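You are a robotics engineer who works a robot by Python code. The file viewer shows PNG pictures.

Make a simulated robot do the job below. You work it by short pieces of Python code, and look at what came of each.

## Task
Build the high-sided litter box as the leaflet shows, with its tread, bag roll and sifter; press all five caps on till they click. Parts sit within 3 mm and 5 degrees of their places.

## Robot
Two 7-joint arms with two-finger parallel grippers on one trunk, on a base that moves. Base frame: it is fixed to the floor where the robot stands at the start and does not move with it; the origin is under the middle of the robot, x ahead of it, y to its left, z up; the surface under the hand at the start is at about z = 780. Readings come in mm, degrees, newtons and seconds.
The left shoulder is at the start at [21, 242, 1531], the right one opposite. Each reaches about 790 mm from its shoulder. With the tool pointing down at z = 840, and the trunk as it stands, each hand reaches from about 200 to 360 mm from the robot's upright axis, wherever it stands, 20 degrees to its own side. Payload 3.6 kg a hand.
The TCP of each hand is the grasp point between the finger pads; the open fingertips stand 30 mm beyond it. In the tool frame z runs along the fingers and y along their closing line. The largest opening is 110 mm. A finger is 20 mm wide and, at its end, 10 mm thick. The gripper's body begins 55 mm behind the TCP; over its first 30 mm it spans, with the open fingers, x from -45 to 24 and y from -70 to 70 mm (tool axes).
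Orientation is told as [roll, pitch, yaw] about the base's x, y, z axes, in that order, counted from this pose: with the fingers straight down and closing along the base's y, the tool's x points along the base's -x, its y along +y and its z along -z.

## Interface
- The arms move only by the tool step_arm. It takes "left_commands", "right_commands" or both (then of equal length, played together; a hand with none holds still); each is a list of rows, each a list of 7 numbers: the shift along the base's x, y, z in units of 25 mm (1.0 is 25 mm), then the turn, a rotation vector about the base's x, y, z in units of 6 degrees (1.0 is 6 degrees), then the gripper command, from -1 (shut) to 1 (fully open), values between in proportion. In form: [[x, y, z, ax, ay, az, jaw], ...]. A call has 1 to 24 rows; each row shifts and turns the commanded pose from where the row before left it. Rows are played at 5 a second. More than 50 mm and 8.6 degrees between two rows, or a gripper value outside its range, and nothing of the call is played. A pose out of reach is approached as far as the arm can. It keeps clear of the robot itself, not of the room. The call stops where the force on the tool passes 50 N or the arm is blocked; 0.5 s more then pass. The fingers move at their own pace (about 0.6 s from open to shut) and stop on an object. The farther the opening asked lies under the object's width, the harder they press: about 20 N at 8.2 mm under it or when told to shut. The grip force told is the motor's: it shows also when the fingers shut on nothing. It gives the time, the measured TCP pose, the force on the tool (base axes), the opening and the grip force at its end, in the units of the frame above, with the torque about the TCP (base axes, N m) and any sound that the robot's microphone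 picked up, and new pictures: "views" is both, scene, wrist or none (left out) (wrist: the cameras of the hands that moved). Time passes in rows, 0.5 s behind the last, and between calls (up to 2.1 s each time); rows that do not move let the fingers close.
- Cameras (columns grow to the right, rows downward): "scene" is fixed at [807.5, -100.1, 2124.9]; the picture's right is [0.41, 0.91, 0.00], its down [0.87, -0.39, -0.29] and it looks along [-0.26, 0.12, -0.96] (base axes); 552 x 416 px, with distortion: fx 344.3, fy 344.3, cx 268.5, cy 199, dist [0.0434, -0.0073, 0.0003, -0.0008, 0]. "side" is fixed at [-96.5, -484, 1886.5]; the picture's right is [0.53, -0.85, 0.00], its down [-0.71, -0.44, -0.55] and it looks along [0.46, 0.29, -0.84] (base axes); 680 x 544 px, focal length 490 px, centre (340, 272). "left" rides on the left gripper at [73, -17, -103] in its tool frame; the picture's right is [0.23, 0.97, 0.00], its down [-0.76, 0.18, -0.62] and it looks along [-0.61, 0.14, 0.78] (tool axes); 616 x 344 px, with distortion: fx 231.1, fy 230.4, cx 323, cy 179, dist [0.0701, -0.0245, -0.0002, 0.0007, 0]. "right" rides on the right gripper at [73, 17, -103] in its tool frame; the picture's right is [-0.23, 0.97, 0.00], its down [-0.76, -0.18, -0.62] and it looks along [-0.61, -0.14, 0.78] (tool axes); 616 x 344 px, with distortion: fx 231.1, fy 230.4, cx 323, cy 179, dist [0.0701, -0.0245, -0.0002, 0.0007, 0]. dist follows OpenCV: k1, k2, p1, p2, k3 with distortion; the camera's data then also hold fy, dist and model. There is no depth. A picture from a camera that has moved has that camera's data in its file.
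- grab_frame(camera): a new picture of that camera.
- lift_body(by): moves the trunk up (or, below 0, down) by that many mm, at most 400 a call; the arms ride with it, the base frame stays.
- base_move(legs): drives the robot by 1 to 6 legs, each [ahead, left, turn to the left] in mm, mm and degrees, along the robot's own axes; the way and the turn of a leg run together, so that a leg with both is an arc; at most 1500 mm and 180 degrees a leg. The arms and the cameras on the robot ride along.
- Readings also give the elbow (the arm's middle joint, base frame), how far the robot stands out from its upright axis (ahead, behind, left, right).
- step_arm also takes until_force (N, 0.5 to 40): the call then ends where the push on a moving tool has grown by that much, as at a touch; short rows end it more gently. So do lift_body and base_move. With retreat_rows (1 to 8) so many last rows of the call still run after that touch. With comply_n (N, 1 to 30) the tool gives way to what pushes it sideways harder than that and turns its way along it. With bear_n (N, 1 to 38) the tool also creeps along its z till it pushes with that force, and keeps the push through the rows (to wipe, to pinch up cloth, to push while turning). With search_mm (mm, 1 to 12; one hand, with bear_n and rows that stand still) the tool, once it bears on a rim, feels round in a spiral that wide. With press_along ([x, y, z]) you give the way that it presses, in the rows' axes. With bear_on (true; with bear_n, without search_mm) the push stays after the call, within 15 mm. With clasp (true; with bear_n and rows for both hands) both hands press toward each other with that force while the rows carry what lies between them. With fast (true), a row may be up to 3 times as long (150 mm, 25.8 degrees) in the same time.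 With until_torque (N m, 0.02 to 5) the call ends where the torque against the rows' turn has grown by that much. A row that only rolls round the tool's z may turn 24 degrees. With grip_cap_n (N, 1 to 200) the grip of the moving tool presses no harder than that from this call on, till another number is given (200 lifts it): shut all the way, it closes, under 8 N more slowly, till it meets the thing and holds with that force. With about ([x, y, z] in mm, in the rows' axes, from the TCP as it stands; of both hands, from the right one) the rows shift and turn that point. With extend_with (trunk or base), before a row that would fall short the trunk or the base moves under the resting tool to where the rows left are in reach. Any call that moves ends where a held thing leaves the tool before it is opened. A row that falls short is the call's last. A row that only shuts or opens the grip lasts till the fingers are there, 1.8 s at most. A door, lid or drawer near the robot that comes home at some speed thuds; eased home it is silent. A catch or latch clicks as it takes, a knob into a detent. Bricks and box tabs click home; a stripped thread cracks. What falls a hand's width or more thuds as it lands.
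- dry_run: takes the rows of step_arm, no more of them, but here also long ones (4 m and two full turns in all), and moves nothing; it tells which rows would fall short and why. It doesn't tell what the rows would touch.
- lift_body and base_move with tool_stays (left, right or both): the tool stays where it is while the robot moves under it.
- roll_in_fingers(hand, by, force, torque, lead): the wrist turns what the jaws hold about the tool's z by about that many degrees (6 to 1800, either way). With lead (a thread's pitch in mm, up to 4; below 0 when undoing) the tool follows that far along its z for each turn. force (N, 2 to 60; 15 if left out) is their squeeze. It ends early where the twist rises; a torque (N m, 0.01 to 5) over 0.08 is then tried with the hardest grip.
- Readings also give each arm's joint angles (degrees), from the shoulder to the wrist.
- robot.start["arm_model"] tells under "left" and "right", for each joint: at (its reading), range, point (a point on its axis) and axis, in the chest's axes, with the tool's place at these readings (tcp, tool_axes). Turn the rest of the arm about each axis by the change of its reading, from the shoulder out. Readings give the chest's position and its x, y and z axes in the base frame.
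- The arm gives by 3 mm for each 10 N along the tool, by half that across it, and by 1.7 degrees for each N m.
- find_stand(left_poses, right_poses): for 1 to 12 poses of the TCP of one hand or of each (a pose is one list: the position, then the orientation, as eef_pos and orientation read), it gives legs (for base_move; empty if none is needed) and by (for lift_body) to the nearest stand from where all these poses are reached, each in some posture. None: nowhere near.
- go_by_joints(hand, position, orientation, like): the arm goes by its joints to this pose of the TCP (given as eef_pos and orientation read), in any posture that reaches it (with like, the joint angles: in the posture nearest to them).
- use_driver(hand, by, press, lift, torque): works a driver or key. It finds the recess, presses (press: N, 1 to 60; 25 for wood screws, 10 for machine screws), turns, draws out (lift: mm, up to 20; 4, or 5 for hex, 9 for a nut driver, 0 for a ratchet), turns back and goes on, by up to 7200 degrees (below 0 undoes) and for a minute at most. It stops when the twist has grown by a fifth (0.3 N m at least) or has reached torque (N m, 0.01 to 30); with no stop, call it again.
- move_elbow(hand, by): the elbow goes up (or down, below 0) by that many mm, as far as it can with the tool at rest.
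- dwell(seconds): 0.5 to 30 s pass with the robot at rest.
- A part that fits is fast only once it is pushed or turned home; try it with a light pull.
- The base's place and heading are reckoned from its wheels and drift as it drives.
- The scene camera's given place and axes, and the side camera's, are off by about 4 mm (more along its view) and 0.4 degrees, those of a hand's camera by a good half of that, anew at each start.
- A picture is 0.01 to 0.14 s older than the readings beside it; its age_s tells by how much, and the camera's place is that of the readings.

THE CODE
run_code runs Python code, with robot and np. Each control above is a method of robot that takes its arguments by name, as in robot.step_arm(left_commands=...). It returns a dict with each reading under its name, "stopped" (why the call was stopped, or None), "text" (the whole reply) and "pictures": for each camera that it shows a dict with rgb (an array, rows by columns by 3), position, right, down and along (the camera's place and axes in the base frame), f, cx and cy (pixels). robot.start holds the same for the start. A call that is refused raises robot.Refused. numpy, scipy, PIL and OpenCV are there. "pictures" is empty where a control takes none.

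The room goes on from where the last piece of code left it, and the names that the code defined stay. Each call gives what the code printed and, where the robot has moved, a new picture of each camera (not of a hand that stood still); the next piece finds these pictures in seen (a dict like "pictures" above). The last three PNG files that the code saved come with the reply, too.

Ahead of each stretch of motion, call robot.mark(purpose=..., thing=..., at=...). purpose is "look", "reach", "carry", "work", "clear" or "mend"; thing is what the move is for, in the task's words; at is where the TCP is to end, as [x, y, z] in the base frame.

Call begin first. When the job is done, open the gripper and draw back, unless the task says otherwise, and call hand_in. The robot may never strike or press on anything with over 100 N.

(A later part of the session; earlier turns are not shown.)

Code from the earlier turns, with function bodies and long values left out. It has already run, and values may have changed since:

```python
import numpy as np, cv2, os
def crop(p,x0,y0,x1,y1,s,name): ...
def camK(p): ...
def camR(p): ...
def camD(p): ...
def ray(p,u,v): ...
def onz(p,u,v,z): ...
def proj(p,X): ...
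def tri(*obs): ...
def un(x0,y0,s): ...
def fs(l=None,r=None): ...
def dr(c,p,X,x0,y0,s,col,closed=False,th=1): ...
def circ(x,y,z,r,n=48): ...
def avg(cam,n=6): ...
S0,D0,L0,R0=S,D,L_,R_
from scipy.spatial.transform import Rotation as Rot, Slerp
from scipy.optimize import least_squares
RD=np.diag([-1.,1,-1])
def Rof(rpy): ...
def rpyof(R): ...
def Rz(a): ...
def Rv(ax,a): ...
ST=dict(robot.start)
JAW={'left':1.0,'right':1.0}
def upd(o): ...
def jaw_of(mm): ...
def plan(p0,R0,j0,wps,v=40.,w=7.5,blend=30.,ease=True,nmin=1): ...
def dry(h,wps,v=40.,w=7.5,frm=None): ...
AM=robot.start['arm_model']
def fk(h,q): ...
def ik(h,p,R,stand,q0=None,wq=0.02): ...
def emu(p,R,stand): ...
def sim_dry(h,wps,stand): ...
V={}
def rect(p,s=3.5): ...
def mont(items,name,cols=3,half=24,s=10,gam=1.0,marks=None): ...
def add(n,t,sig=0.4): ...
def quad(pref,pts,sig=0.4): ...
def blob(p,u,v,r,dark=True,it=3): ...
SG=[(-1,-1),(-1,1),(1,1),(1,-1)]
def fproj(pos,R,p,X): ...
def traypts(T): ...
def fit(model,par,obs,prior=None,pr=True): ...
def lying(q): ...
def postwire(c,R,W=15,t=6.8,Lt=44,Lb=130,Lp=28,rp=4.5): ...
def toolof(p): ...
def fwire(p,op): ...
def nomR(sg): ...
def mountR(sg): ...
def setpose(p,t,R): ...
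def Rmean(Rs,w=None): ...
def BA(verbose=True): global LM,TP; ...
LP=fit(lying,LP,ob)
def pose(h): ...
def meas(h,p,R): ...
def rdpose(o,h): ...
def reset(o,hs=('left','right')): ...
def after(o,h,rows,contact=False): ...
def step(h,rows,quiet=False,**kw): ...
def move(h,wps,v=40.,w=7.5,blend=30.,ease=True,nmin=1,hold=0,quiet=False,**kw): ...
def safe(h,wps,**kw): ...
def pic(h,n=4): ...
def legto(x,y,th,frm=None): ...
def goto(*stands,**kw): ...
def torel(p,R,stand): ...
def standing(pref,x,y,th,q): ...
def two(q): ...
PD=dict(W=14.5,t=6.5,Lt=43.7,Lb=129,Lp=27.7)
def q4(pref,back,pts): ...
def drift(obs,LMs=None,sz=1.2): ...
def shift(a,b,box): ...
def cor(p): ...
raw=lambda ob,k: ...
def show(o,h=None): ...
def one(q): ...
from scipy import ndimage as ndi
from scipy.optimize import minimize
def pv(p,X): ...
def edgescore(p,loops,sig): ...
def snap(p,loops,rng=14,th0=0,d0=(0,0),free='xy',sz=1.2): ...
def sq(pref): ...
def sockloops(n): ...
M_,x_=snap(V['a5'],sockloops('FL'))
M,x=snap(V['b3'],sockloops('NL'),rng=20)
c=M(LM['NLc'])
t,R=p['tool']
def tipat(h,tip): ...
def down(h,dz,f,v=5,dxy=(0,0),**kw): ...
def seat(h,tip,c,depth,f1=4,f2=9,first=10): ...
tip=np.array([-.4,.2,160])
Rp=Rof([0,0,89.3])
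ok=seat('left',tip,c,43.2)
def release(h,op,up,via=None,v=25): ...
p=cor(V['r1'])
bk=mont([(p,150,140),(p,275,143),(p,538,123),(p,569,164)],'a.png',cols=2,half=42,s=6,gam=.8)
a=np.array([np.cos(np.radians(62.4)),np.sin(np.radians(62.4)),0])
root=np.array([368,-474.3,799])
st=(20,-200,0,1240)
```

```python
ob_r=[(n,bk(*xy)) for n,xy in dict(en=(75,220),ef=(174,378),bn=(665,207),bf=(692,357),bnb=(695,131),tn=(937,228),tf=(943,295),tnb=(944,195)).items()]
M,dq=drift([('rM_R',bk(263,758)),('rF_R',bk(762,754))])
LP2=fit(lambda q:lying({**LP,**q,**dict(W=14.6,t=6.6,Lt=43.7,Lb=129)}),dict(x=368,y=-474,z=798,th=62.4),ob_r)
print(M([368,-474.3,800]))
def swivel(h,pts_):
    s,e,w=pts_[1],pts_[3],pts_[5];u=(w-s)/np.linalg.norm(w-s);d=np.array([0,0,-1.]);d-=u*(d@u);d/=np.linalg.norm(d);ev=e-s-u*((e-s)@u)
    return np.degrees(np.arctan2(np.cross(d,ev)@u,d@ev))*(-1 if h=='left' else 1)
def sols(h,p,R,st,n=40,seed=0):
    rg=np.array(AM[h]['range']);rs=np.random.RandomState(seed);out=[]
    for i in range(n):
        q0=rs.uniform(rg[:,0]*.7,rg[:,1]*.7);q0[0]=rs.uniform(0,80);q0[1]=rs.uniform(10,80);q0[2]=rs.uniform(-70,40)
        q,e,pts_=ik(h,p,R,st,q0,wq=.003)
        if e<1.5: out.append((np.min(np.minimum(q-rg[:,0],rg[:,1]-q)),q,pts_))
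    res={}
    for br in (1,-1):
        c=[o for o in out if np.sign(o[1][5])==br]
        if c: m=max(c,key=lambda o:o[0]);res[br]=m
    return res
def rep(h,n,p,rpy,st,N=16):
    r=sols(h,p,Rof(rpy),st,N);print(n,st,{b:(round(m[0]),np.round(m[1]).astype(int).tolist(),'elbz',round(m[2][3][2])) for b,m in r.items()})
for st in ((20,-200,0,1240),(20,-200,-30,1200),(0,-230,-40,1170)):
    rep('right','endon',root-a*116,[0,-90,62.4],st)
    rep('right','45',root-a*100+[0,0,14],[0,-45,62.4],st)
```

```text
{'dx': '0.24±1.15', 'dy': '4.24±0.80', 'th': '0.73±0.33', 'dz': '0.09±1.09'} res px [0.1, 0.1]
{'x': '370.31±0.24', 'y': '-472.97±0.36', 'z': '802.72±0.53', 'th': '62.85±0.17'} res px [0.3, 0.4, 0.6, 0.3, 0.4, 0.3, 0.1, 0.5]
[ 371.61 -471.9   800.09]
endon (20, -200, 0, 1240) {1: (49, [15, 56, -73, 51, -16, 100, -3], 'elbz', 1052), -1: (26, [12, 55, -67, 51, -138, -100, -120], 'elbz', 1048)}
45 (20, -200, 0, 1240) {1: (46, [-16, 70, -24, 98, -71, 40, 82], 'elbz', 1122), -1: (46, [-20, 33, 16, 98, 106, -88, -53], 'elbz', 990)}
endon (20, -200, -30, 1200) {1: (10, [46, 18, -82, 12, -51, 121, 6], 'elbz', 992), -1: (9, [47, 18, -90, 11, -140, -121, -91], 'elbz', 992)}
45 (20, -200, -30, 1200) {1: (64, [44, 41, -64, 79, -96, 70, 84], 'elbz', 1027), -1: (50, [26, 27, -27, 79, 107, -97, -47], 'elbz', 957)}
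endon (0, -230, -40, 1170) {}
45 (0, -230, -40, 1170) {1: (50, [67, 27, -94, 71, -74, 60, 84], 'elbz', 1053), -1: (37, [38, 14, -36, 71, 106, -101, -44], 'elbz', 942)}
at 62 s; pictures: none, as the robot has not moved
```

```python
st=(50,-100,60,1300)
for n,p_,rpy in (('C',[782,-321,940],[0,0,0]),('Cup',[760,-300,1100],[0,0,0]),('FRup',[521,271,1060],[0,0,89]),('NRup',[271,275,1060],[0,0,89]),('panelUp',[396,273,1115],[0,0,89]),('cap',[600,-402,812],[0,0,0]),('cap1',[403,-287,812],[0,0,0]),('hor',[271,275,1020],[0,90,-90]),('horFR',[521,271,1020],[0,90,-90]),('45',[521,271,1020],[0,45,180])):
    rep('right',n,p_,rpy,st,14)
```

```text
C (50, -100, 60, 1300) {1: (10, [-21, 61, 37, 58, -153, 104, 162], 'elbz', 1163), -1: (48, [53, 38, 99, 58, -25, -106, -6], 'elbz', 1159)}
Cup (50, -100, 60, 1300) {1: (7, [-13, 126, -58, 79, -32, 57, 165], 'elbz', 1458), -1: (54, [92, 33, 93, 79, -60, -104, -20], 'elbz', 1309)}
FRup (50, -100, 60, 1300) {1: (13, [96, 26, -113, 64, -101, 88, 159], 'elbz', 1321), -1: (49, [80, 28, -80, 64, 115, -110, 41], 'elbz', 1254)}
NRup (50, -100, 60, 1300) {1: (11, [95, 9, -106, 85, -110, 90, -161], 'elbz', 1319), -1: (34, [76, 11, -81, 85, 115, -117, 83], 'elbz', 1232)}
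panelUp (50, -100, 60, 1300) {1: (9, [80, 22, -74, 81, -145, 125, 163], 'elbz', 1257), -1: (41, [82, 23, -77, 81, 123, -123, 70], 'elbz', 1265)}
cap (50, -100, 60, 1300) {1: (38, [-24, 92, -68, 83, 11, 10, 134], 'elbz', 1282), -1: (36, [-11, 13, 81, 83, 51, -116, 19], 'elbz', 1008)}
cap1 (50, -100, 60, 1300) {1: (3, [50, 83, -144, 123, 161, 44, -30], 'elbz', 1247), -1: (16, [-50, -6, 39, 123, 54, -95, 53], 'elbz', 1080)}
hor (50, -100, 60, 1300) {1: (37, [13, 21, -54, 107, 118, 32, 67], 'elbz', 1012), -1: (37, [13, 22, -54, 107, -46, -32, -97], 'elbz', 1012)}
horFR (50, -100, 60, 1300) {1: (55, [15, 32, -25, 88, -55, 12, -96], 'elbz', 1046), -1: (56, [39, 50, -69, 88, -93, -25, -15], 'elbz', 1134)}
45 (50, -100, 60, 1300) {1: (29, [43, 6, -36, 75, 112, 135, 30], 'elbz', 1088), -1: (30, [62, 19, -73, 75, 70, -134, -24], 'elbz', 1167)}
at 62 s; pictures: none, as the robot has not moved
```

```python
Q1=(50,-100,60)
a=np.array([np.cos(np.radians(62.85)),np.sin(np.radians(62.85)),0]);root=np.array([370.8,-474,801])
g=root-a*103;g[2]=815
pl,Rl=torel([195,385,1010],Rof([0,0,0]),Q1);print(pl,rpyof(Rl))
dry('left',[([420,300,1075],Rof([0,0,10]),None),(pl,Rl,-1)])
dry('right',[(g+[0,0,70],Rof([0,0,62.85]),None),(g,Rof([0,0,62.85]),None),(g+[0,0,150],Rof([0,0,62.85]),None)])
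```

```text
[ 535.76   -7.87 1010.  ] [  0.    0.  -74.2]
24 every row is in reach
18 every row is in reach
at 62 s; pictures: scene, side
```

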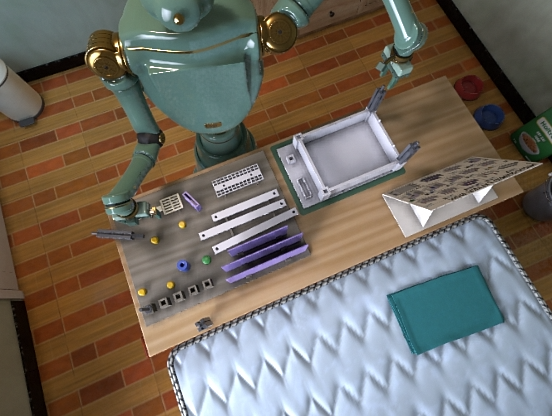

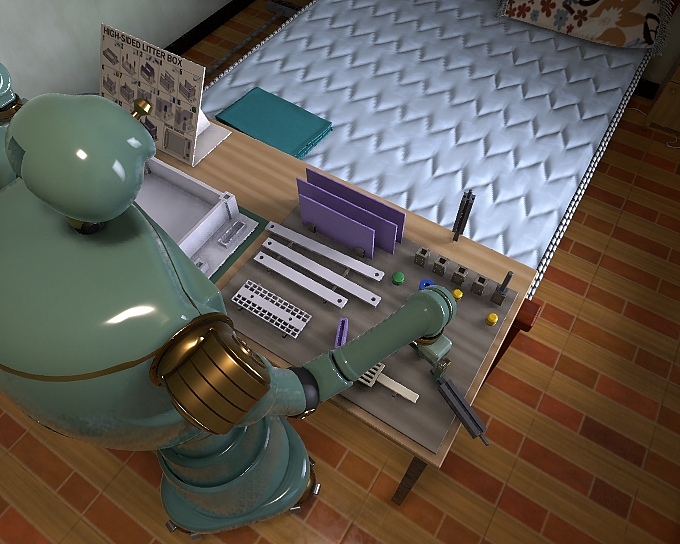

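```python
def move2(wl,wr,v=40.,w=7.5,check=True):
    n=max(len(plan(*pose(h),JAW[h],wp,v,w)[0]) for h,wp in (('left',wl),('right',wr)))
    rl=plan(*pose('left'),JAW['left'],wl,v,w,nmin=n)[0];rr=plan(*pose('right'),JAW['right'],wr,v,w,nmin=n)[0]
    if check:
        t=robot.dry_run(left_commands=rl[:24],right_commands=rr[:24])['text']
        if 'short' in t: raise RuntimeError(t)
    k=int(np.ceil(n/24)); m=int(np.ceil(n/k))
    for i in range(0,n,m):
        o=upd(robot.step_arm(left_commands=rl[i:i+m],right_commands=rr[i:i+m]));after(o,'left',rl[i:i+m]);after(o,'right',rr[i:i+m])
        if o['stopped']: break
    show(o);return o
robot.mark(purpose='reach',thing='post',at=[float(x) for x in g])
Rg=Rof([0,0,62.85])
move2([([420,300,1075],Rof([0,0,10]),None),(pl,Rl,-1)],[(g+[0,0,70],Rg,jaw_of(52))],w=8)
V['r2']=pic('right');p=cor(V['r2'])
Rp_=np.c_[[a[1],-a[0],0],[0,0,1.],-a]
W_=postwire(root-a*129,Rp_,**PD)
bk=mont([(p,323,115)],'a.png',half=85,s=6,gam=.8,marks=[W_])
```

```text
t=67.6 stop=None base=[29.6, -0.4, -14.2] chestz=1300
 left p=[536.2, -6.6, 1010.0] rpy=[-0.5, 0.0, -74.3] F=[0.0, 0.2, 0.0] T=[-0.01, -0.02, 0.0] open=0.1 grip=15.9 q=[61, 20, -60, 86, 105, -130, 40] elb=[405, 249, 1149]
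 right p=[324.9, -565.6, 884.3] rpy=[-0.2, 0.2, 63.0] F=[0.5, 1.4, 0.5] T=[0.0, -0.01, 0.01] open=52.2 grip=0.1 q=[23, 18, 22, 78, 141, 130, 30] elb=[106, -379, 1033]
at 68 s; pictures: scene, right, left, side, a.png
```

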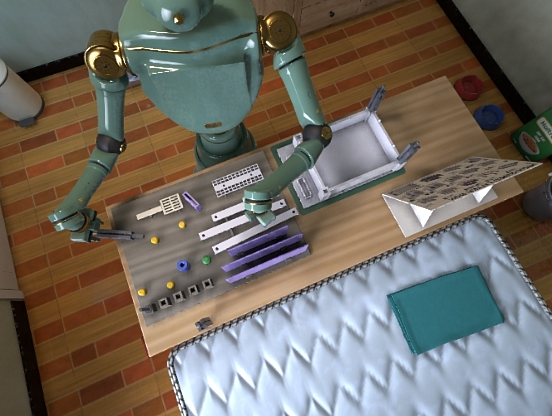

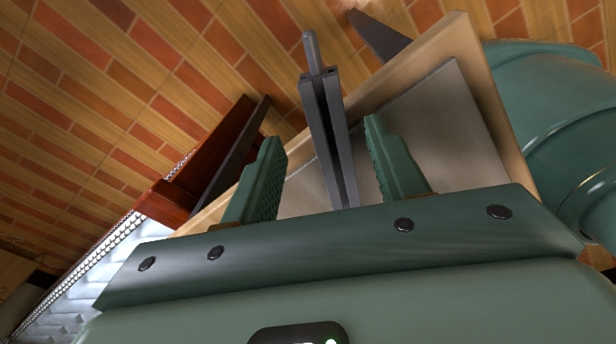

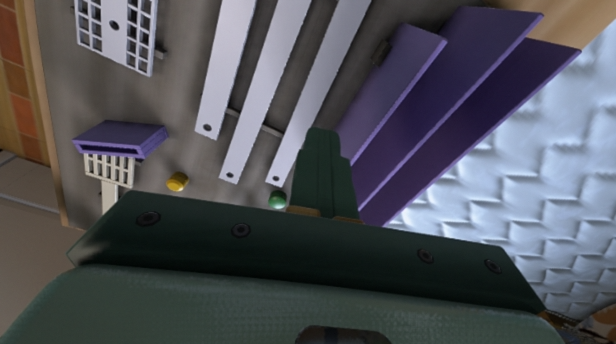

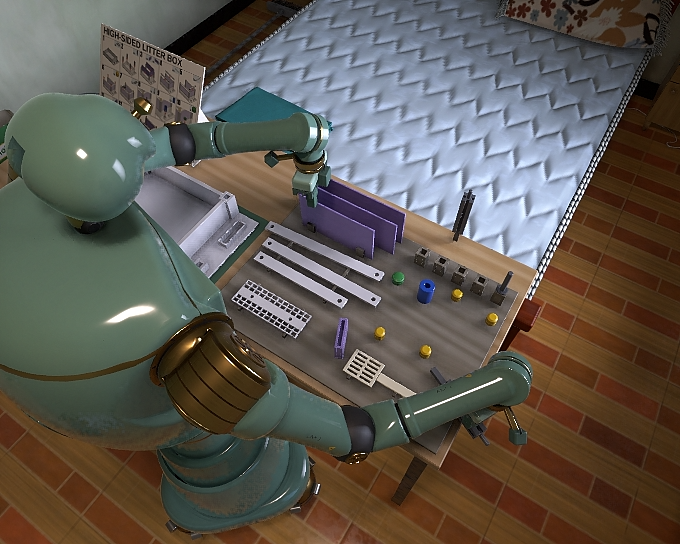

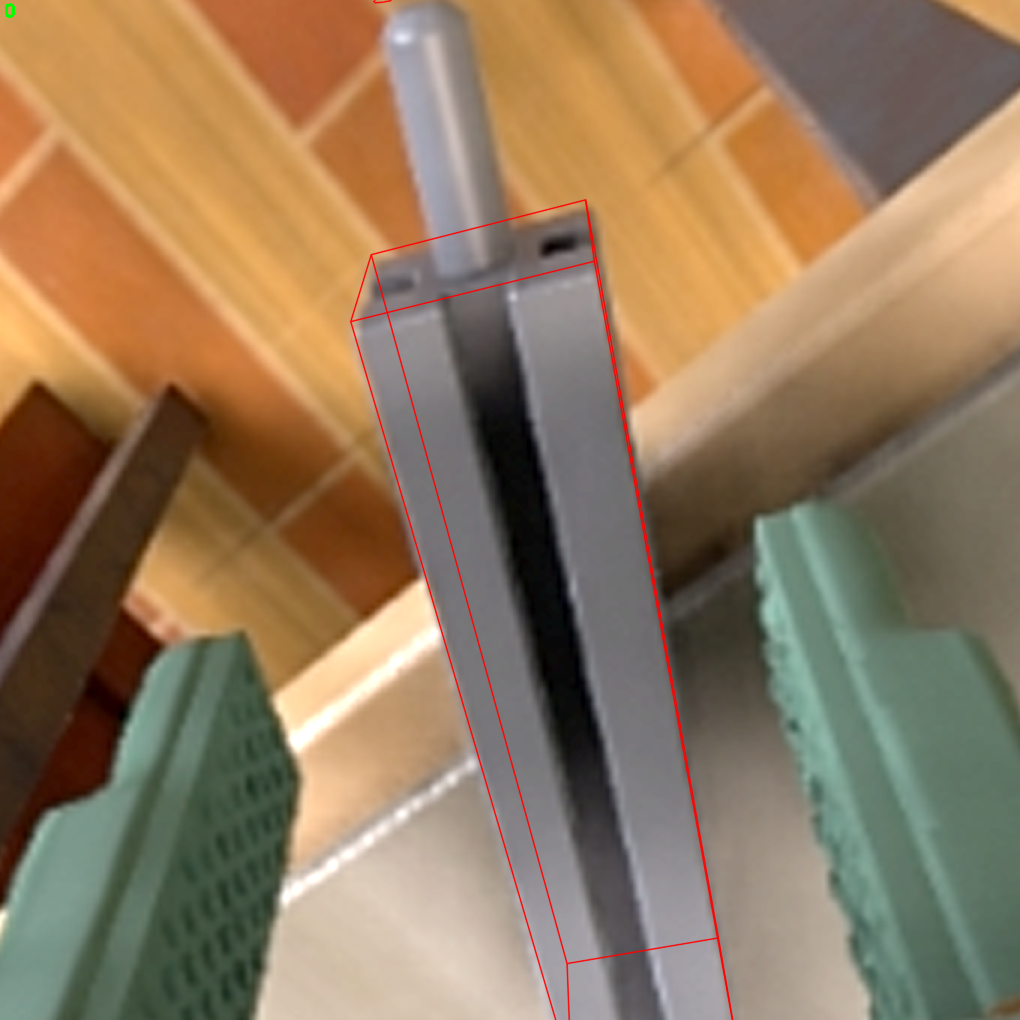

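```python
g2=g+a*0.8-np.array([a[1],-a[0],0])*0.4;g2[2]=815
move('right',[(g2+[0,0,18],Rg,None)],v=20,quiet=True)
o=move('right',[(g2,Rg,None)],v=5,ease=False,until_force=4,quiet=True)
o=step('right',[[0]*6+[jaw_of(35)],[0]*6+[jaw_of(27)],[0]*6+[-1],[0]*6+[-1]])
V['r3']=pic('right')
assert 27<o['right_opening']<31
robot.mark(purpose='carry',thing='post',at=[271,260,964])
safe('right',[(g2+[0,0,40],Rg,None),(g2+[25,70,150],Rg,None)],v=28)
V['r4']=pic('right');print(shift(V['r3'],V['r4'],(305,95,345,170)))
stn=(*ST['robot x, y, heading'],1300)
ph,Rh=torel([271,190,1065],Rof([0,90,-90]),Q1);print(ph,rpyof(Rh))
q1,e,_=ik('right',ph,Rh,stn,[13,21,-54,107,118,32,67]);print(q1,e)
def jpath(h,q1,tip=None,n=8):
    q0=np.array(ST[h+'_joint angles']);x,y,th=ST['robot x, y, heading'];C=Rz(th);c=np.array([x,y,ST['chest position'][2]])
    for s in np.linspace(0,1,n+1):
        t,R,pts_=fk(h,q0+s*(np.array(q1)-q0));t=C@t+c;R=C@R
        print('%.2f'%s,np.round(t),'z',np.round(R[:,2],2),'tip',np.round(t+R@tip) if tip is not None else '','elb',np.round(C@pts_[3]+c),'wr',np.round(C@pts_[5]+c))
jpath('right',q1,np.array([-147,0,14.]))
```

```text
t=71.8 stop=None base=[29.6, -0.4, -14.2] chestz=1301
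 right p=[324.0, -565.4, 815.3] rpy=[0.2, -0.2, 62.9] F=[-0.05, -0.16, -0.1] T=[0.05, -0.02, 0.0] open=30.0 grip=20.0 q=[26, 13, 30, 65, 144, 111, 34] elb=[124, -356, 1030]
 est [ 323.75 -564.82  815.21] [ 0.03 -0.07 62.87]
t=73.9 stop=None base=[29.6, -0.4, -14.2] chestz=1300
 right p=[348.3, -494.2, 964.5] rpy=[0.0, 0.1, 63.0] F=[-0.1, -1.0, -0.9] T=[-0.04, -0.01, -0.01] open=30.0 grip=20.0 q=[23, 26, 6, 96, 133, 162, 28] elb=[96, -405, 1049]
 est [ 348.63 -494.56  964.82] [-0.    0.06 62.93]
[-0.8 -0.4]
solution.py:74: UserWarning: Gimbal lock detected. Setting third angle to zero since it is not possible to uniquely determine all angles.
[ 368.82 -134.09 1065.  ] [164.2  90.    0. ]
[  5.27  33.65 -55.07 129.08 120.2   41.8   58.04] 0.007392851896860648
0.00 [ 344. -498.  993.] z [ 0.06 -0.02 -1.  ] tip [ 412. -367.  981.] elb [  87. -408. 1055.] wr [ 332. -495. 1182.]
0.12 [ 349. -512.  989.] z [ 0.06 -0.31 -0.95] tip [ 393. -382.  934.] elb [  77. -407. 1051.] wr [ 338. -452. 1169.]
0.25 [ 366. -514.  997.] z [ 0.15 -0.55 -0.82] tip [ 384. -399.  906.] elb [  67. -405. 1047.] wr [ 336. -409. 1153.]
0.38 [ 390. -495. 1011.] z [ 0.33 -0.68 -0.65] tip [ 389. -405.  894.] elb [  56. -404. 1043.] wr [ 328. -365. 1134.]
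0.50 [ 416. -454. 1025.] z [ 0.55 -0.69 -0.48] tip [ 403. -392.  892.] elb [  44. -403. 1039.] wr [ 312. -323. 1116.]
0.62 [ 433. -391. 1038.] z [ 0.76 -0.57 -0.32] tip [ 419. -356.  895.] elb [  32. -401. 1036.] wr [ 289. -283. 1098.]
0.75 [ 435. -311. 1047.] z [ 0.92 -0.34 -0.19] tip [ 426. -296.  901.] elb [  19. -400. 1033.] wr [ 260. -247. 1083.]
0.88 [ 414. -222. 1056.] z [ 1.   -0.04 -0.09] tip [ 416. -218.  908.] elb [   6. -399. 1031.] wr [ 225. -214. 1072.]
1.00 [ 369. -134. 1065.] z [0.96 0.27 0.  ] tip [ 382. -130.  918.] elb [  -8. -398. 1030.] wr [ 186. -186. 1065.]
at 74 s; pictures: scene, right, side
```

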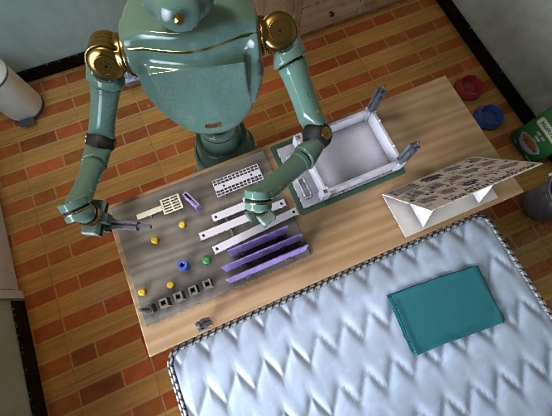

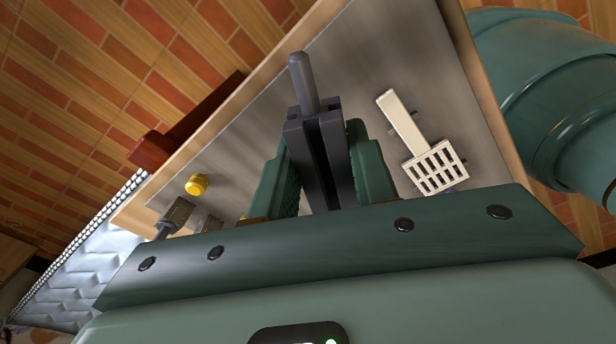

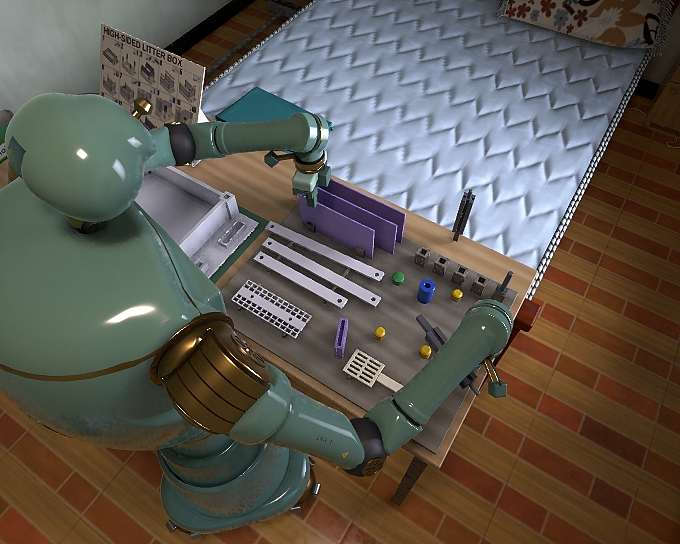

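```python
print(ST['chest position'],ST['chest axes'],ST['robot x, y, heading'])
for h in ('left','right'):
    t,R,_=fk(h,ST[h+'_joint angles']);C=np.array(ST['chest axes']).T;print(C@t+ST['chest position'],ST[h+'_eef_pos'],rpyof(C@R),ST[h+'_orientation'],ST[h+'_joint angles'])
```

```text
[54.3, -1.1, 1300.4] [[0.9675, -0.2445, -0.0654], [0.245, 0.9695, 0.0001], [0.0634, -0.0161, 0.9979]] [29.6, -0.4, -14.2]
[ 536.48   -5.91 1009.72] [536.3, -6.5, 1009.9] [ -0.5    0.03 -74.38] [-0.5, 0.0, -74.3] [61.1, 20.5, -59.6, 86.0, 104.9, -129.7, 40.1]
[ 348.93 -493.24  965.43] [348.3, -494.2, 964.5] [ 0.   -0.01 62.82] [0.0, 0.1, 63.0] [23.1, 26.0, 5.6, 96.4, 133.0, 161.9, 28.2]
at 74 s; pictures: none, as the robot has not moved
```

```python
import warnings;warnings.filterwarnings('ignore')
def chest(stand=None):
    C=np.array(ST['chest axes']).T;c=np.array(ST['chest position'],float);bx,by,bt=ST['robot x, y, heading']
    if stand is None: return C,c
    M=Rz(stand[2]-bt);c=M@(c-[bx,by,0])+[stand[0],stand[1],0]
    if len(stand)>3: c[2]=stand[3]
    return M@C,c
def ik(h,p,R,stand=None,q0=None,wq=0.02):
    C,c=chest(stand);pl=C.T@(np.array(p)-c);Rl=C.T@R
    rg=np.array(AM[h]['range']);q0=np.clip(np.array(ST[h+'_joint angles'] if q0 is None else q0,float),rg[:,0]+3.01,rg[:,1]-3.01)
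    def f(q):
        a,b,_=fk(h,q);return np.r_[a-pl,np.degrees(Rot.from_matrix(b@Rl.T).as_rotvec())*3,wq*(q-q0)]
    s=least_squares(f,q0,bounds=(rg[:,0]+3,rg[:,1]-3),max_nfev=60);a,b,pts=fk(h,s.x)
    return s.x,np.linalg.norm(s.fun[:6]),pts@C.T+c
def jpath(h,q1,tip=None,n=8,pr=True,q0=None):
    q0=np.array(ST[h+'_joint angles'] if q0 is None else q0);C,c=chest();out=[]
    for s in np.linspace(0,1,n+1):
        t,R,pts_=fk(h,q0+s*(np.array(q1)-q0));t=C@t+c;R=C@R;out.append((t,R))
        if pr: print('%.2f'%s,np.round(t),'z',np.round(R[:,2],2),'tip',np.round(t+R@tip) if tip is not None else '','elb',np.round(C@pts_[3]+c),'wr',np.round(C@pts_[5]+c))
    return out
ph,Rh=torel([271,225,1065],Rof([0,90,-90]),Q1)
q1,e,_=ik('right',ph,Rh,None,[13,21,-54,107,118,32,67]);print(q1,e)
path=jpath('right',q1,np.array([-147,0,14.]))
wp=[(t+[0,0,30*np.sin(np.pi*i/8)],R,None) for i,(t,R) in enumerate(path)][1:-1]+[(ph,Rh,None)]
rows,_=plan(*pose('right'),-1,wp,40,7.8);print(len(rows));print(robot.dry_run(right_commands=rows[:24])['text'])
```

```text
[ 10.17  30.94 -55.38 127.52 121.58  42.16  55.6 ] 0.00850100268116869
0.00 [ 349. -493.  965.] z [-0.  0. -1.] tip [ 416. -362.  951.] elb [  96. -405. 1046.] wr [ 349. -493. 1155.]
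0.12 [ 357. -505.  963.] z [ 0.01 -0.29 -0.96] tip [ 397. -374.  909.] elb [  89. -402. 1042.] wr [ 356. -450. 1145.]
0.25 [ 378. -505.  972.] z [ 0.12 -0.53 -0.84] tip [ 391. -388.  884.] elb [  82. -400. 1039.] wr [ 356. -405. 1132.]
0.38 [ 407. -486.  987.] z [ 0.3  -0.66 -0.69] tip [ 399. -392.  873.] elb [  74. -398. 1035.] wr [ 349. -361. 1118.]
0.50 [ 436. -445. 1004.] z [ 0.53 -0.67 -0.52] tip [ 417. -379.  873.] elb [  66. -396. 1032.] wr [ 335. -318. 1103.]
0.62 [ 457. -382. 1021.] z [ 0.75 -0.55 -0.36] tip [ 436. -343.  880.] elb [  57. -393. 1029.] wr [ 315. -277. 1090.]
0.75 [ 462. -302. 1035.] z [ 0.92 -0.33 -0.22] tip [ 448. -285.  889.] elb [  47. -391. 1027.] wr [ 288. -239. 1078.]
0.88 [ 445. -213. 1050.] z [ 0.99 -0.04 -0.11] tip [ 443. -208.  902.] elb [  37. -389. 1025.] wr [ 256. -205. 1070.]
1.00 [ 403. -125. 1065.] z [0.96 0.27 0.  ] tip [ 416. -121.  918.] elb [  26. -387. 1023.] wr [ 220. -176. 1065.]
22
every row is in reach
at 74 s; pictures: scene, side
```

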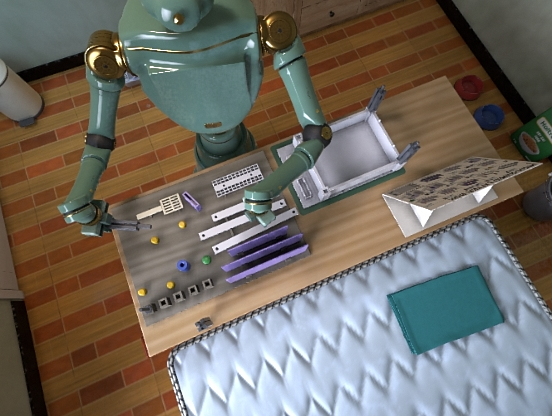

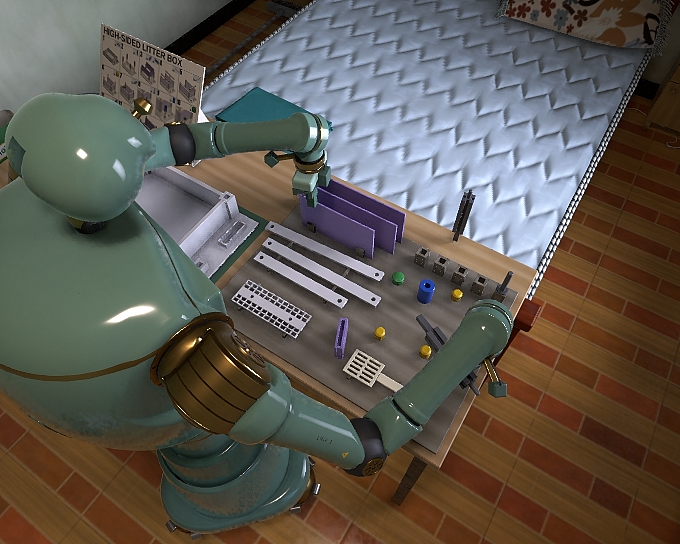

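```python
o=move('right',wp,w=7.8)
assert not o['stopped']
goto(Q1)
V['r5']=pic('right');V['l5']=pic('left')
```

```text
t=78.7 stop=None base=[29.6, -0.4, -14.2] chestz=1301
 right p=[400.6, -124.5, 1064.8] rpy=[-63.2, 90.0, 132.5] F=[-0.5, 0.9, -0.4] T=[-0.03, 0.01, 0.0] open=30.0 grip=19.5 q=[8, 29, -53, 127, 123, 40, 53] elb=[16, -377, 1019]
 est [ 401.49 -124.53 1064.89] [164.27  90.     0.  ]
t=82.2 stop=None base=[52.8, -94.2, 59.6] chestz=1300
 left p=[202.6, 390.2, 1009.8] rpy=[-0.4, 0.0, -0.6] F=[0.5, 1.4, -0.6] T=[-0.02, 0.01, -0.01] open=0.1 grip=16.1 q=[61, 20, -60, 86, 105, -130, 40] elb=[-77, 336, 1148]
 right p=[278.2, 229.7, 1064.4] rpy=[-50.3, 89.8, -141.1] F=[-0.2, 0.5, -0.1] T=[-0.02, 0.0, -0.01] open=30.0 grip=20.0 q=[8, 29, -53, 128, 123, 40, 53] elb=[414, -212, 1018]
at 82 s; pictures: scene, right, left, side
```

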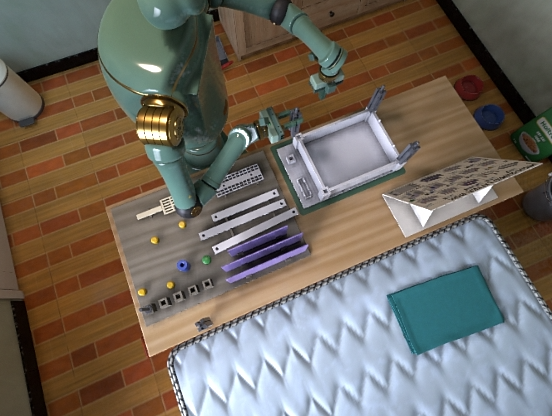

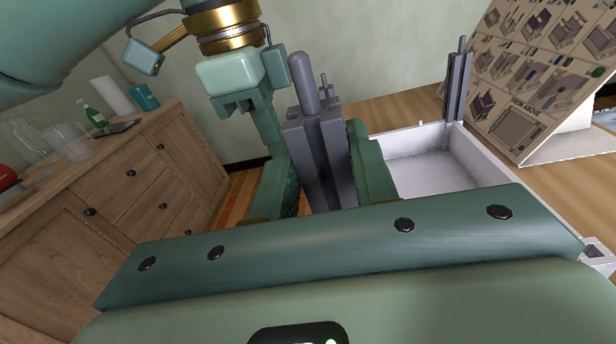

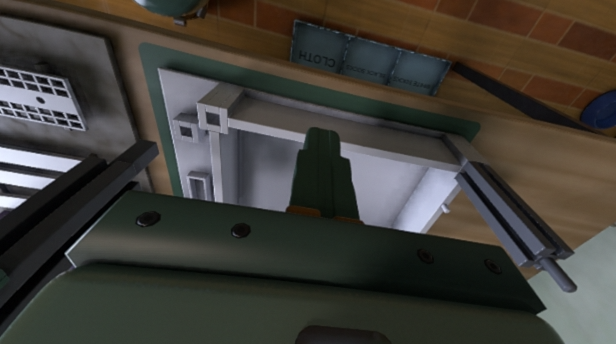

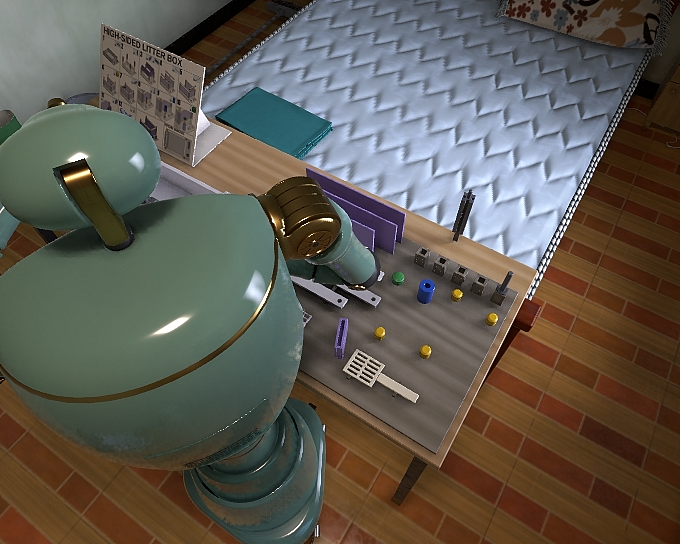

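```python
M,x=snap(V['l5'],sockloops('NR')+sockloops('SP'),rng=22);c=M(LM['NRc']);print(c)
p=cor(V['l5']);print('packs',onz(p,293,20,30),onz(p,450,62,30),onz(p,291,62,30))
t,R=pose('right');Rpt=np.array([[0,0,1],[0,1,0],[-1,0,0.]])  # post axes in the tool
W_=postwire(t+R@[25.5,0,14],R@Rpt,**PD)
bk=mont([(p,213,115),(p,122,175),(V['r5'],315,110),(V['r5'],330,170)],'a.png',cols=2,half=45,s=6,gam=.7,marks=[[M(sq('NRi')),M(sq('NRo')),M(sq('SPi'))],None,None,None])
print([np.round(proj(p,w)).tolist() for w in W_[1:3]])
```

```text
snap [-2.92  0.89  0.    0.  ] score 0.59
[268.17 276.12 859.34]
packs [241.6 280.6  30. ] [249.11 939.58  30.  ] [384.69 290.57  30.  ]
[[[135.0, 164.0], [144.0, 191.0], [104.0, 185.0], [91.0, 156.0], [135.0, 164.0]], [[158.0, 142.0], [160.0, 154.0], [145.0, 151.0], [142.0, 139.0], [158.0, 142.0]]]
at 82 s; pictures: a.png
```

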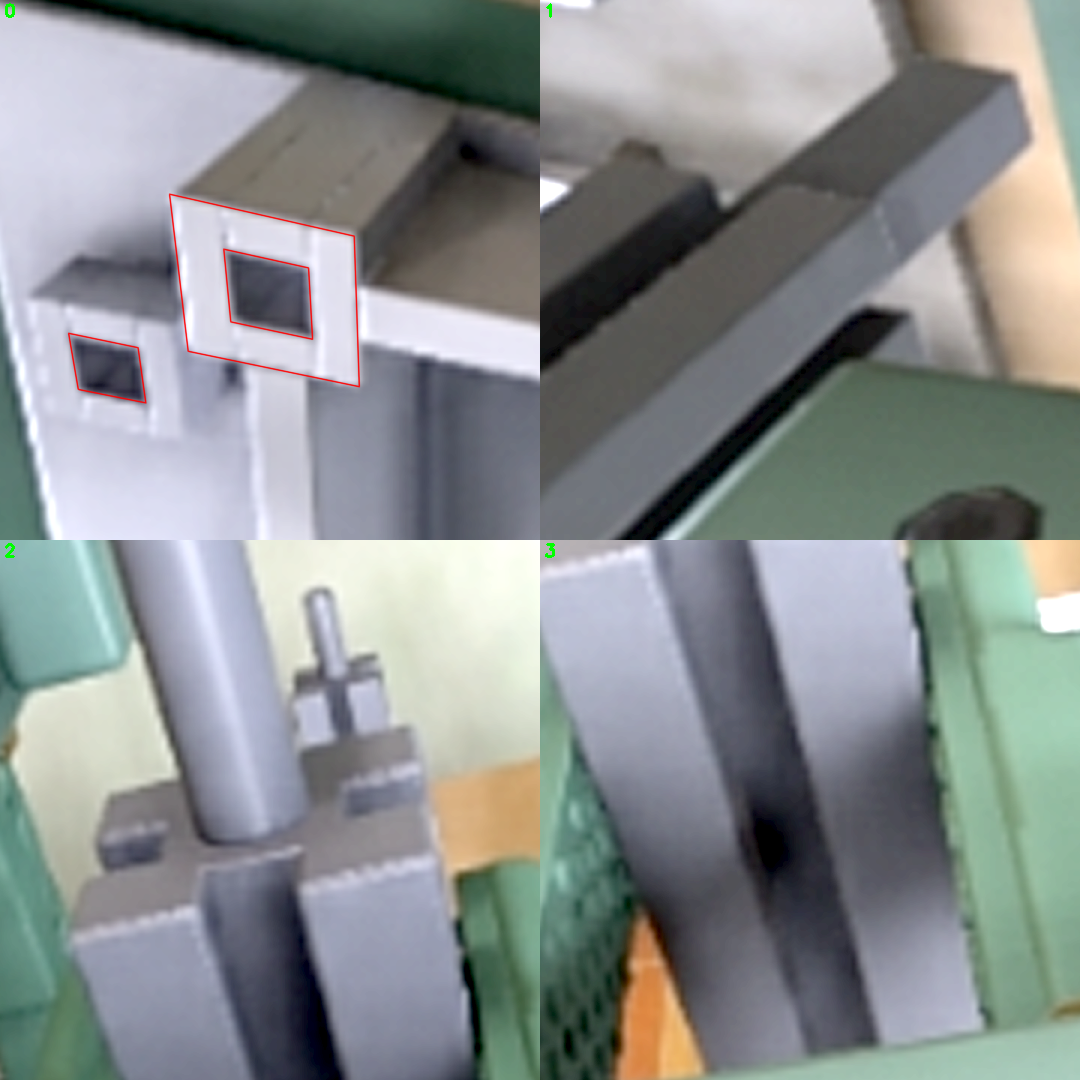

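```python
def free_post(q):
    R=Rot.from_euler('xyz',[q['rx'],q['ry'],q['rz']],degrees=True).as_matrix();c=np.array([q['x'],q['y'],q['z']])
    o=standing('',0,0,0,dict(PD,zt=172.7));return {k:c+R@v for k,v in o.items()}
ob=[(n,bk(*xy)) for n,xy in dict(t0=(72,937),t3=(441,855),t2=(413,727),t1=(107,797),e0=(917,60),e1=(1013,73),e2=(1032,140),b1=(873,200),b2=(912,312)).items()]
q=fit(free_post,dict(x=278,y=243,z=918,rx=0,ry=0,rz=0),ob)
t,R=pose('right');print(t,R.T@(np.array([q['x'],q['y'],q['z']])-t), R)
ob=[(n,bk(*xy)) for n,xy in dict(e0=(917,60),e1=(1013,73),e2=(1032,140),b1=(873,200),b2=(912,312)).items()]
q2=fit(free_post,q,ob,dict(z=(q['z'],.7),rx=(0,.5),ry=(0,.5),rz=(0,.5)))
tip=R.T@(np.array([q2['x'],q2['y'],q2['z']])-t);print(tip)
```

```text
{'x': '278.36±0.39', 'y': '240.17±0.29', 'z': '917.21±0.23', 'rx': '-0.19±0.23', 'ry': '0.45±0.14', 'rz': '0.52±0.44'} res px [0.3, 0.4, 0.4, 0.3, 0.8, 0.3, 0.2, 0.3, 9.9]
[ 279.1   227.93 1064.  ] [-146.77   -0.58   12.56] [[ 0.    1.    0.01]
 [ 0.   -0.01  1.  ]
 [ 1.   -0.   -0.  ]]
{'x': '278.74±0.73', 'y': '239.88±0.62', 'z': '916.84±0.81', 'rx': '0.09±0.37', 'ry': '-0.22±0.42', 'rz': '-0.25±0.55'} res px [0.8, 0.1, 0.4, 0.4, 9.4]
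[-147.13   -0.2    12.27]
at 82 s; pictures: none, as the robot has not moved
```

```python
tip=np.array([-147,-.4,12.4]);Rp=Rof([0,90,-90.8])
safe('right',[(c-Rp@tip+[1,-4,28],Rp,None),(c-Rp@tip+[0,0,7],Rp,None)],v=20,blend=10)
V['l6']=pic('left');V['r6']=pic('right',1);p=cor(V['l6']);t,R=pose('right')
tp=tipat('right',tip);print(tp)
sqr=lambda c,h,R=np.eye(3):np.array([c+R@[a*h,b*h,0] for a,b in SG+SG[:1]])
bk=mont([(p,*proj(p,c)[0])],'a.png',half=26,s=12,gam=.7,marks=[[M(sq('NRo')),sqr(tp,6.8,Rz(-.8))]])
```

```text
t=83.7 stop=None base=[52.7, -94.2, 59.5] chestz=1300
 right p=[267.4, 264.2, 1014.2] rpy=[-56.6, 89.9, -147.4] F=[-0.6, -0.5, 0.1] T=[0.01, -0.01, 0.0] open=30.0 grip=19.4 q=[7, 21, -51, 113, 115, 30, 64] elb=[375, -195, 1001]
 est [ 268.02  263.9  1013.66] [ -56.6    89.96 -147.4 ]
[268.06 276.1  866.64]
at 84 s; pictures: scene, right, side, a.png
```

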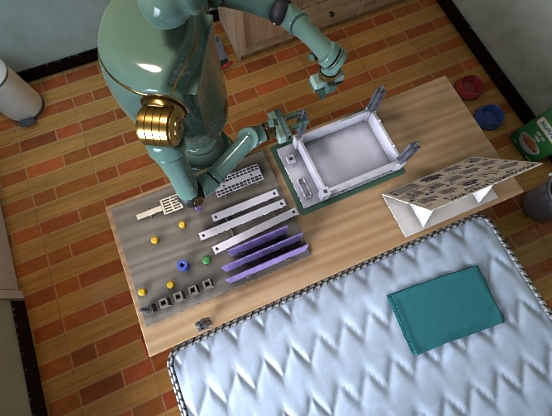

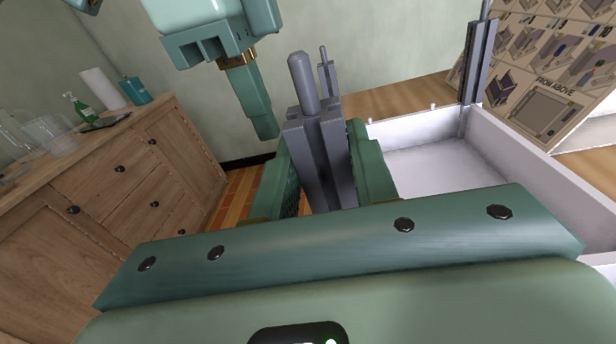

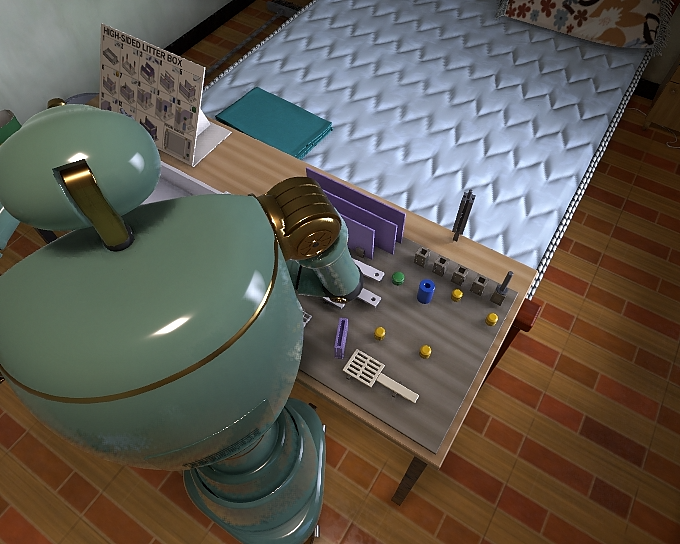

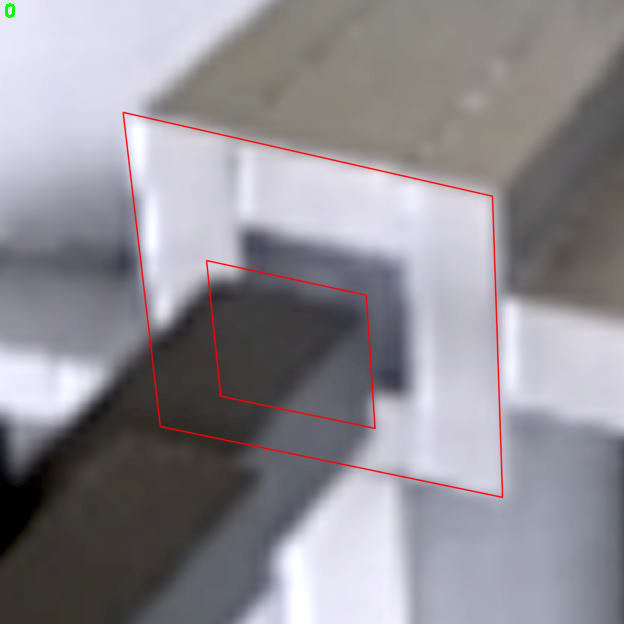

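```python
M2,dq=drift([('NRo0',bk(138,110)),('NRo1',bk(505,192)),('NRi0',bk(240,227)),('NRi1',bk(408,262)),('NRi2',bk(410,397))],sz=.3)
c2=M2(LM['NRc'])
q2=fit(free_post,dict(x=268,y=276,z=866,rx=0,ry=0,rz=0),[('e0',bk(205,280)),('e1',bk(365,311)),('b1',bk(262,470))],dict(z=(tp[2],.4),rx=(0,.4),ry=(0,.4),rz=(-.8,.5)))
d=c2-[q2['x'],q2['y'],q2['z']];print(c2,d)
ok=seat('right',tip,tp+d,43.2);print(ok)
```

```text
{'dx': '-3.17±0.33', 'dy': '1.73±0.28', 'th': '-0.33±0.80', 'dz': '-0.02±0.30'} res px [0.4, 0.4, 0.5, 0.3, 0.7]
{'x': '269.49±0.39', 'y': '275.90±0.38', 'z': '866.64±0.40', 'rx': '-0.04±0.34', 'ry': '-0.10±0.36', 'rz': '-0.74±0.48'} res px [0.4, 0.3, 0.1]
[267.91 276.92 859.32] [-1.58  1.01 -7.32]
off [-1.58  1.01 -7.32]
t=85.0 stop=stopped in row 4 (right hand): the force on the tool changed by as much as was asked; the commanded pose now l base=[52.7, -94.2, 59.5] chestz=1300
 right p=[265.9, 264.5, 1005.2] rpy=[72.0, 89.7, -18.7] F=[0.4, -0.3, -0.7] T=[0.0, -0.05, -0.01] open=30.0 grip=19.6 q=[6, 20, -50, 111, 113, 29, 66] elb=[368, -194, 1001]
 est [ 265.9   264.5  1005.16] [ 71.99  89.7  -18.71]
RIM? tip [266.38 276.66 858.14]
False
at 85 s; pictures: scene, right, side
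```

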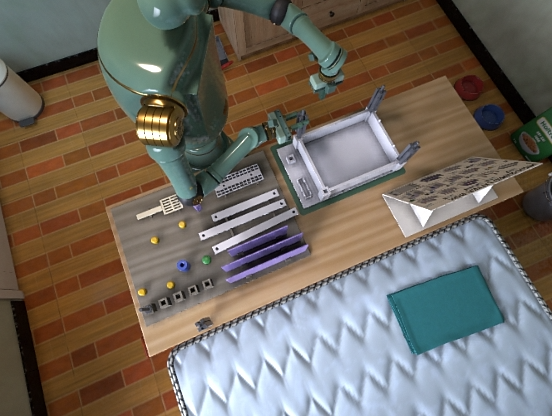

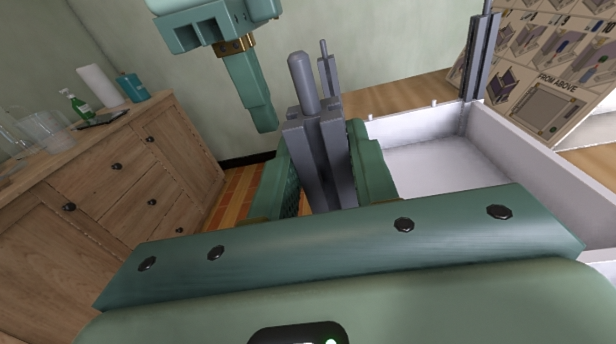

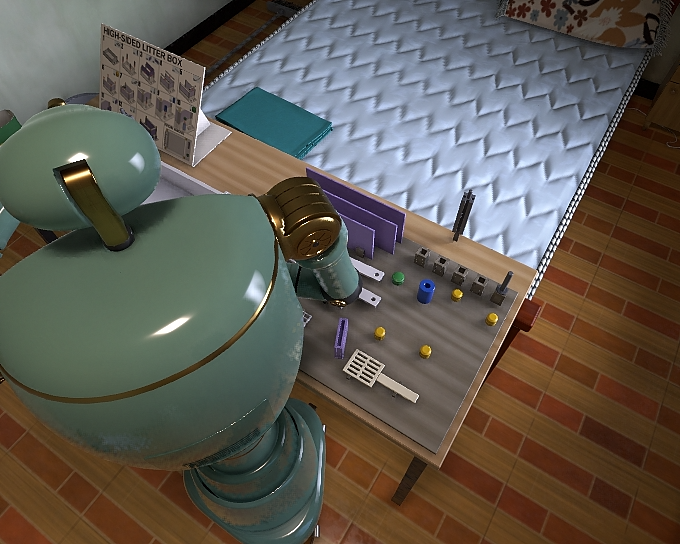

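```python
V['l7']=pic('left',8);p=cor(V['l7'])
bk=mont([(p,*proj(p,c)[0])],'a.png',half=20,s=18,gam=.6)
V['r7']=pic('right');print(shift(V['r6'],V['r7'],(300,110,340,170)))
```

```text
[0.02 0.  ]
at 85 s; pictures: a.png
```

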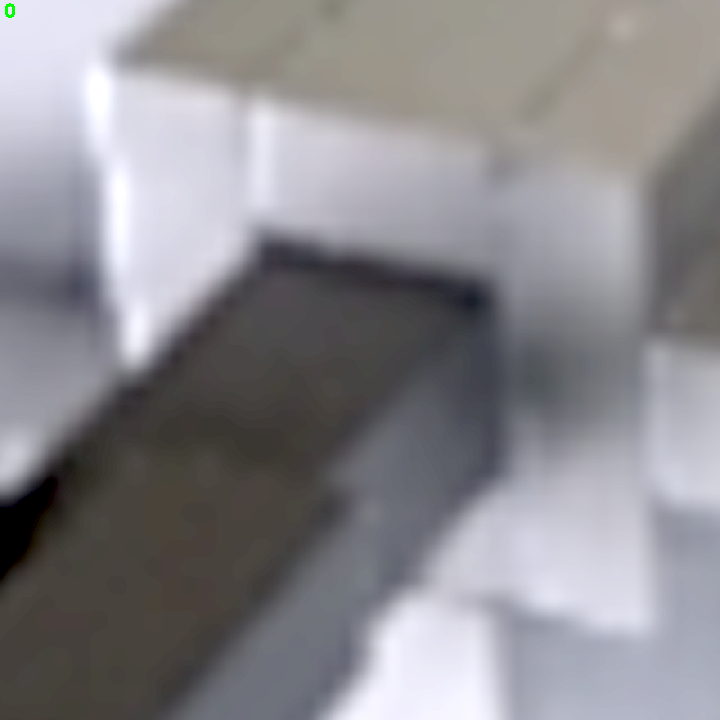

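```python
o=step('right',[[-.95/25,.35/25,.8/25,0,0,0,-1]],quiet=True)
o=down('right',10,4,v=3,quiet=True)
if not o['stopped']:
    o=down('right',39,9);print(tipat('right',tip))
```

```text
t=86.5 stop=stopped in row 2 (right hand): the force on the tool changed by as much as was asked; the commanded pose now l base=[52.7, -94.2, 59.5] chestz=1301
 right p=[266.0, 264.4, 1006.3] rpy=[96.9, 89.7, 6.0] F=[1.4, -1.0, 0.3] T=[-0.02, -0.19, 0.0] open=30.0 grip=20.4 q=[6, 20, -50, 111, 112, 29, 66] elb=[366, -197, 1001]
 est [ 266.    264.4  1006.26] [96.91 89.7   6.01]
at 87 s; pictures: scene, right, side
```

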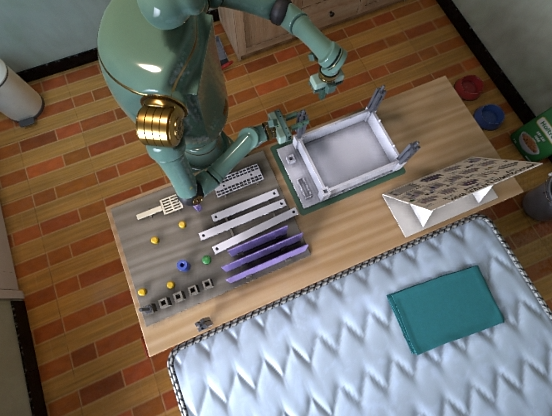

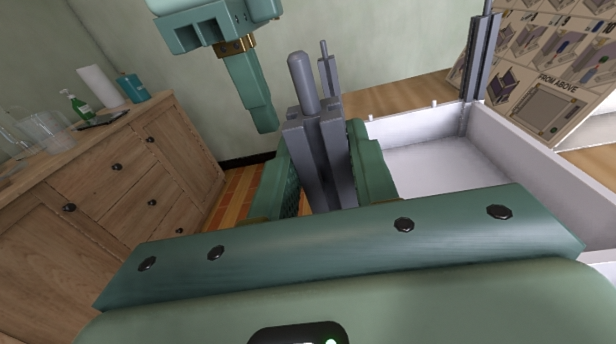

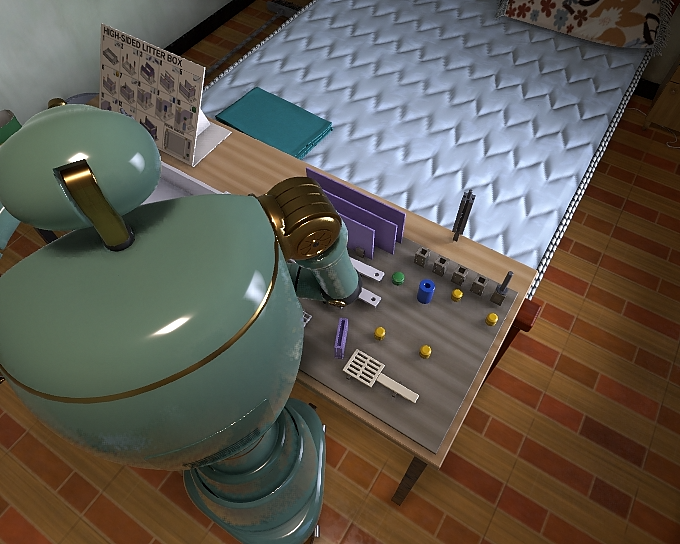

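```python
V['l8']=pic('left',8);p=cor(V['l8'])
bk=mont([(V['l7'],*proj(p,c)[0]),(p,*proj(p,c)[0])],'a.png',half=18,s=18,gam=.6)
```

```text
at 87 s; pictures: a.png
```

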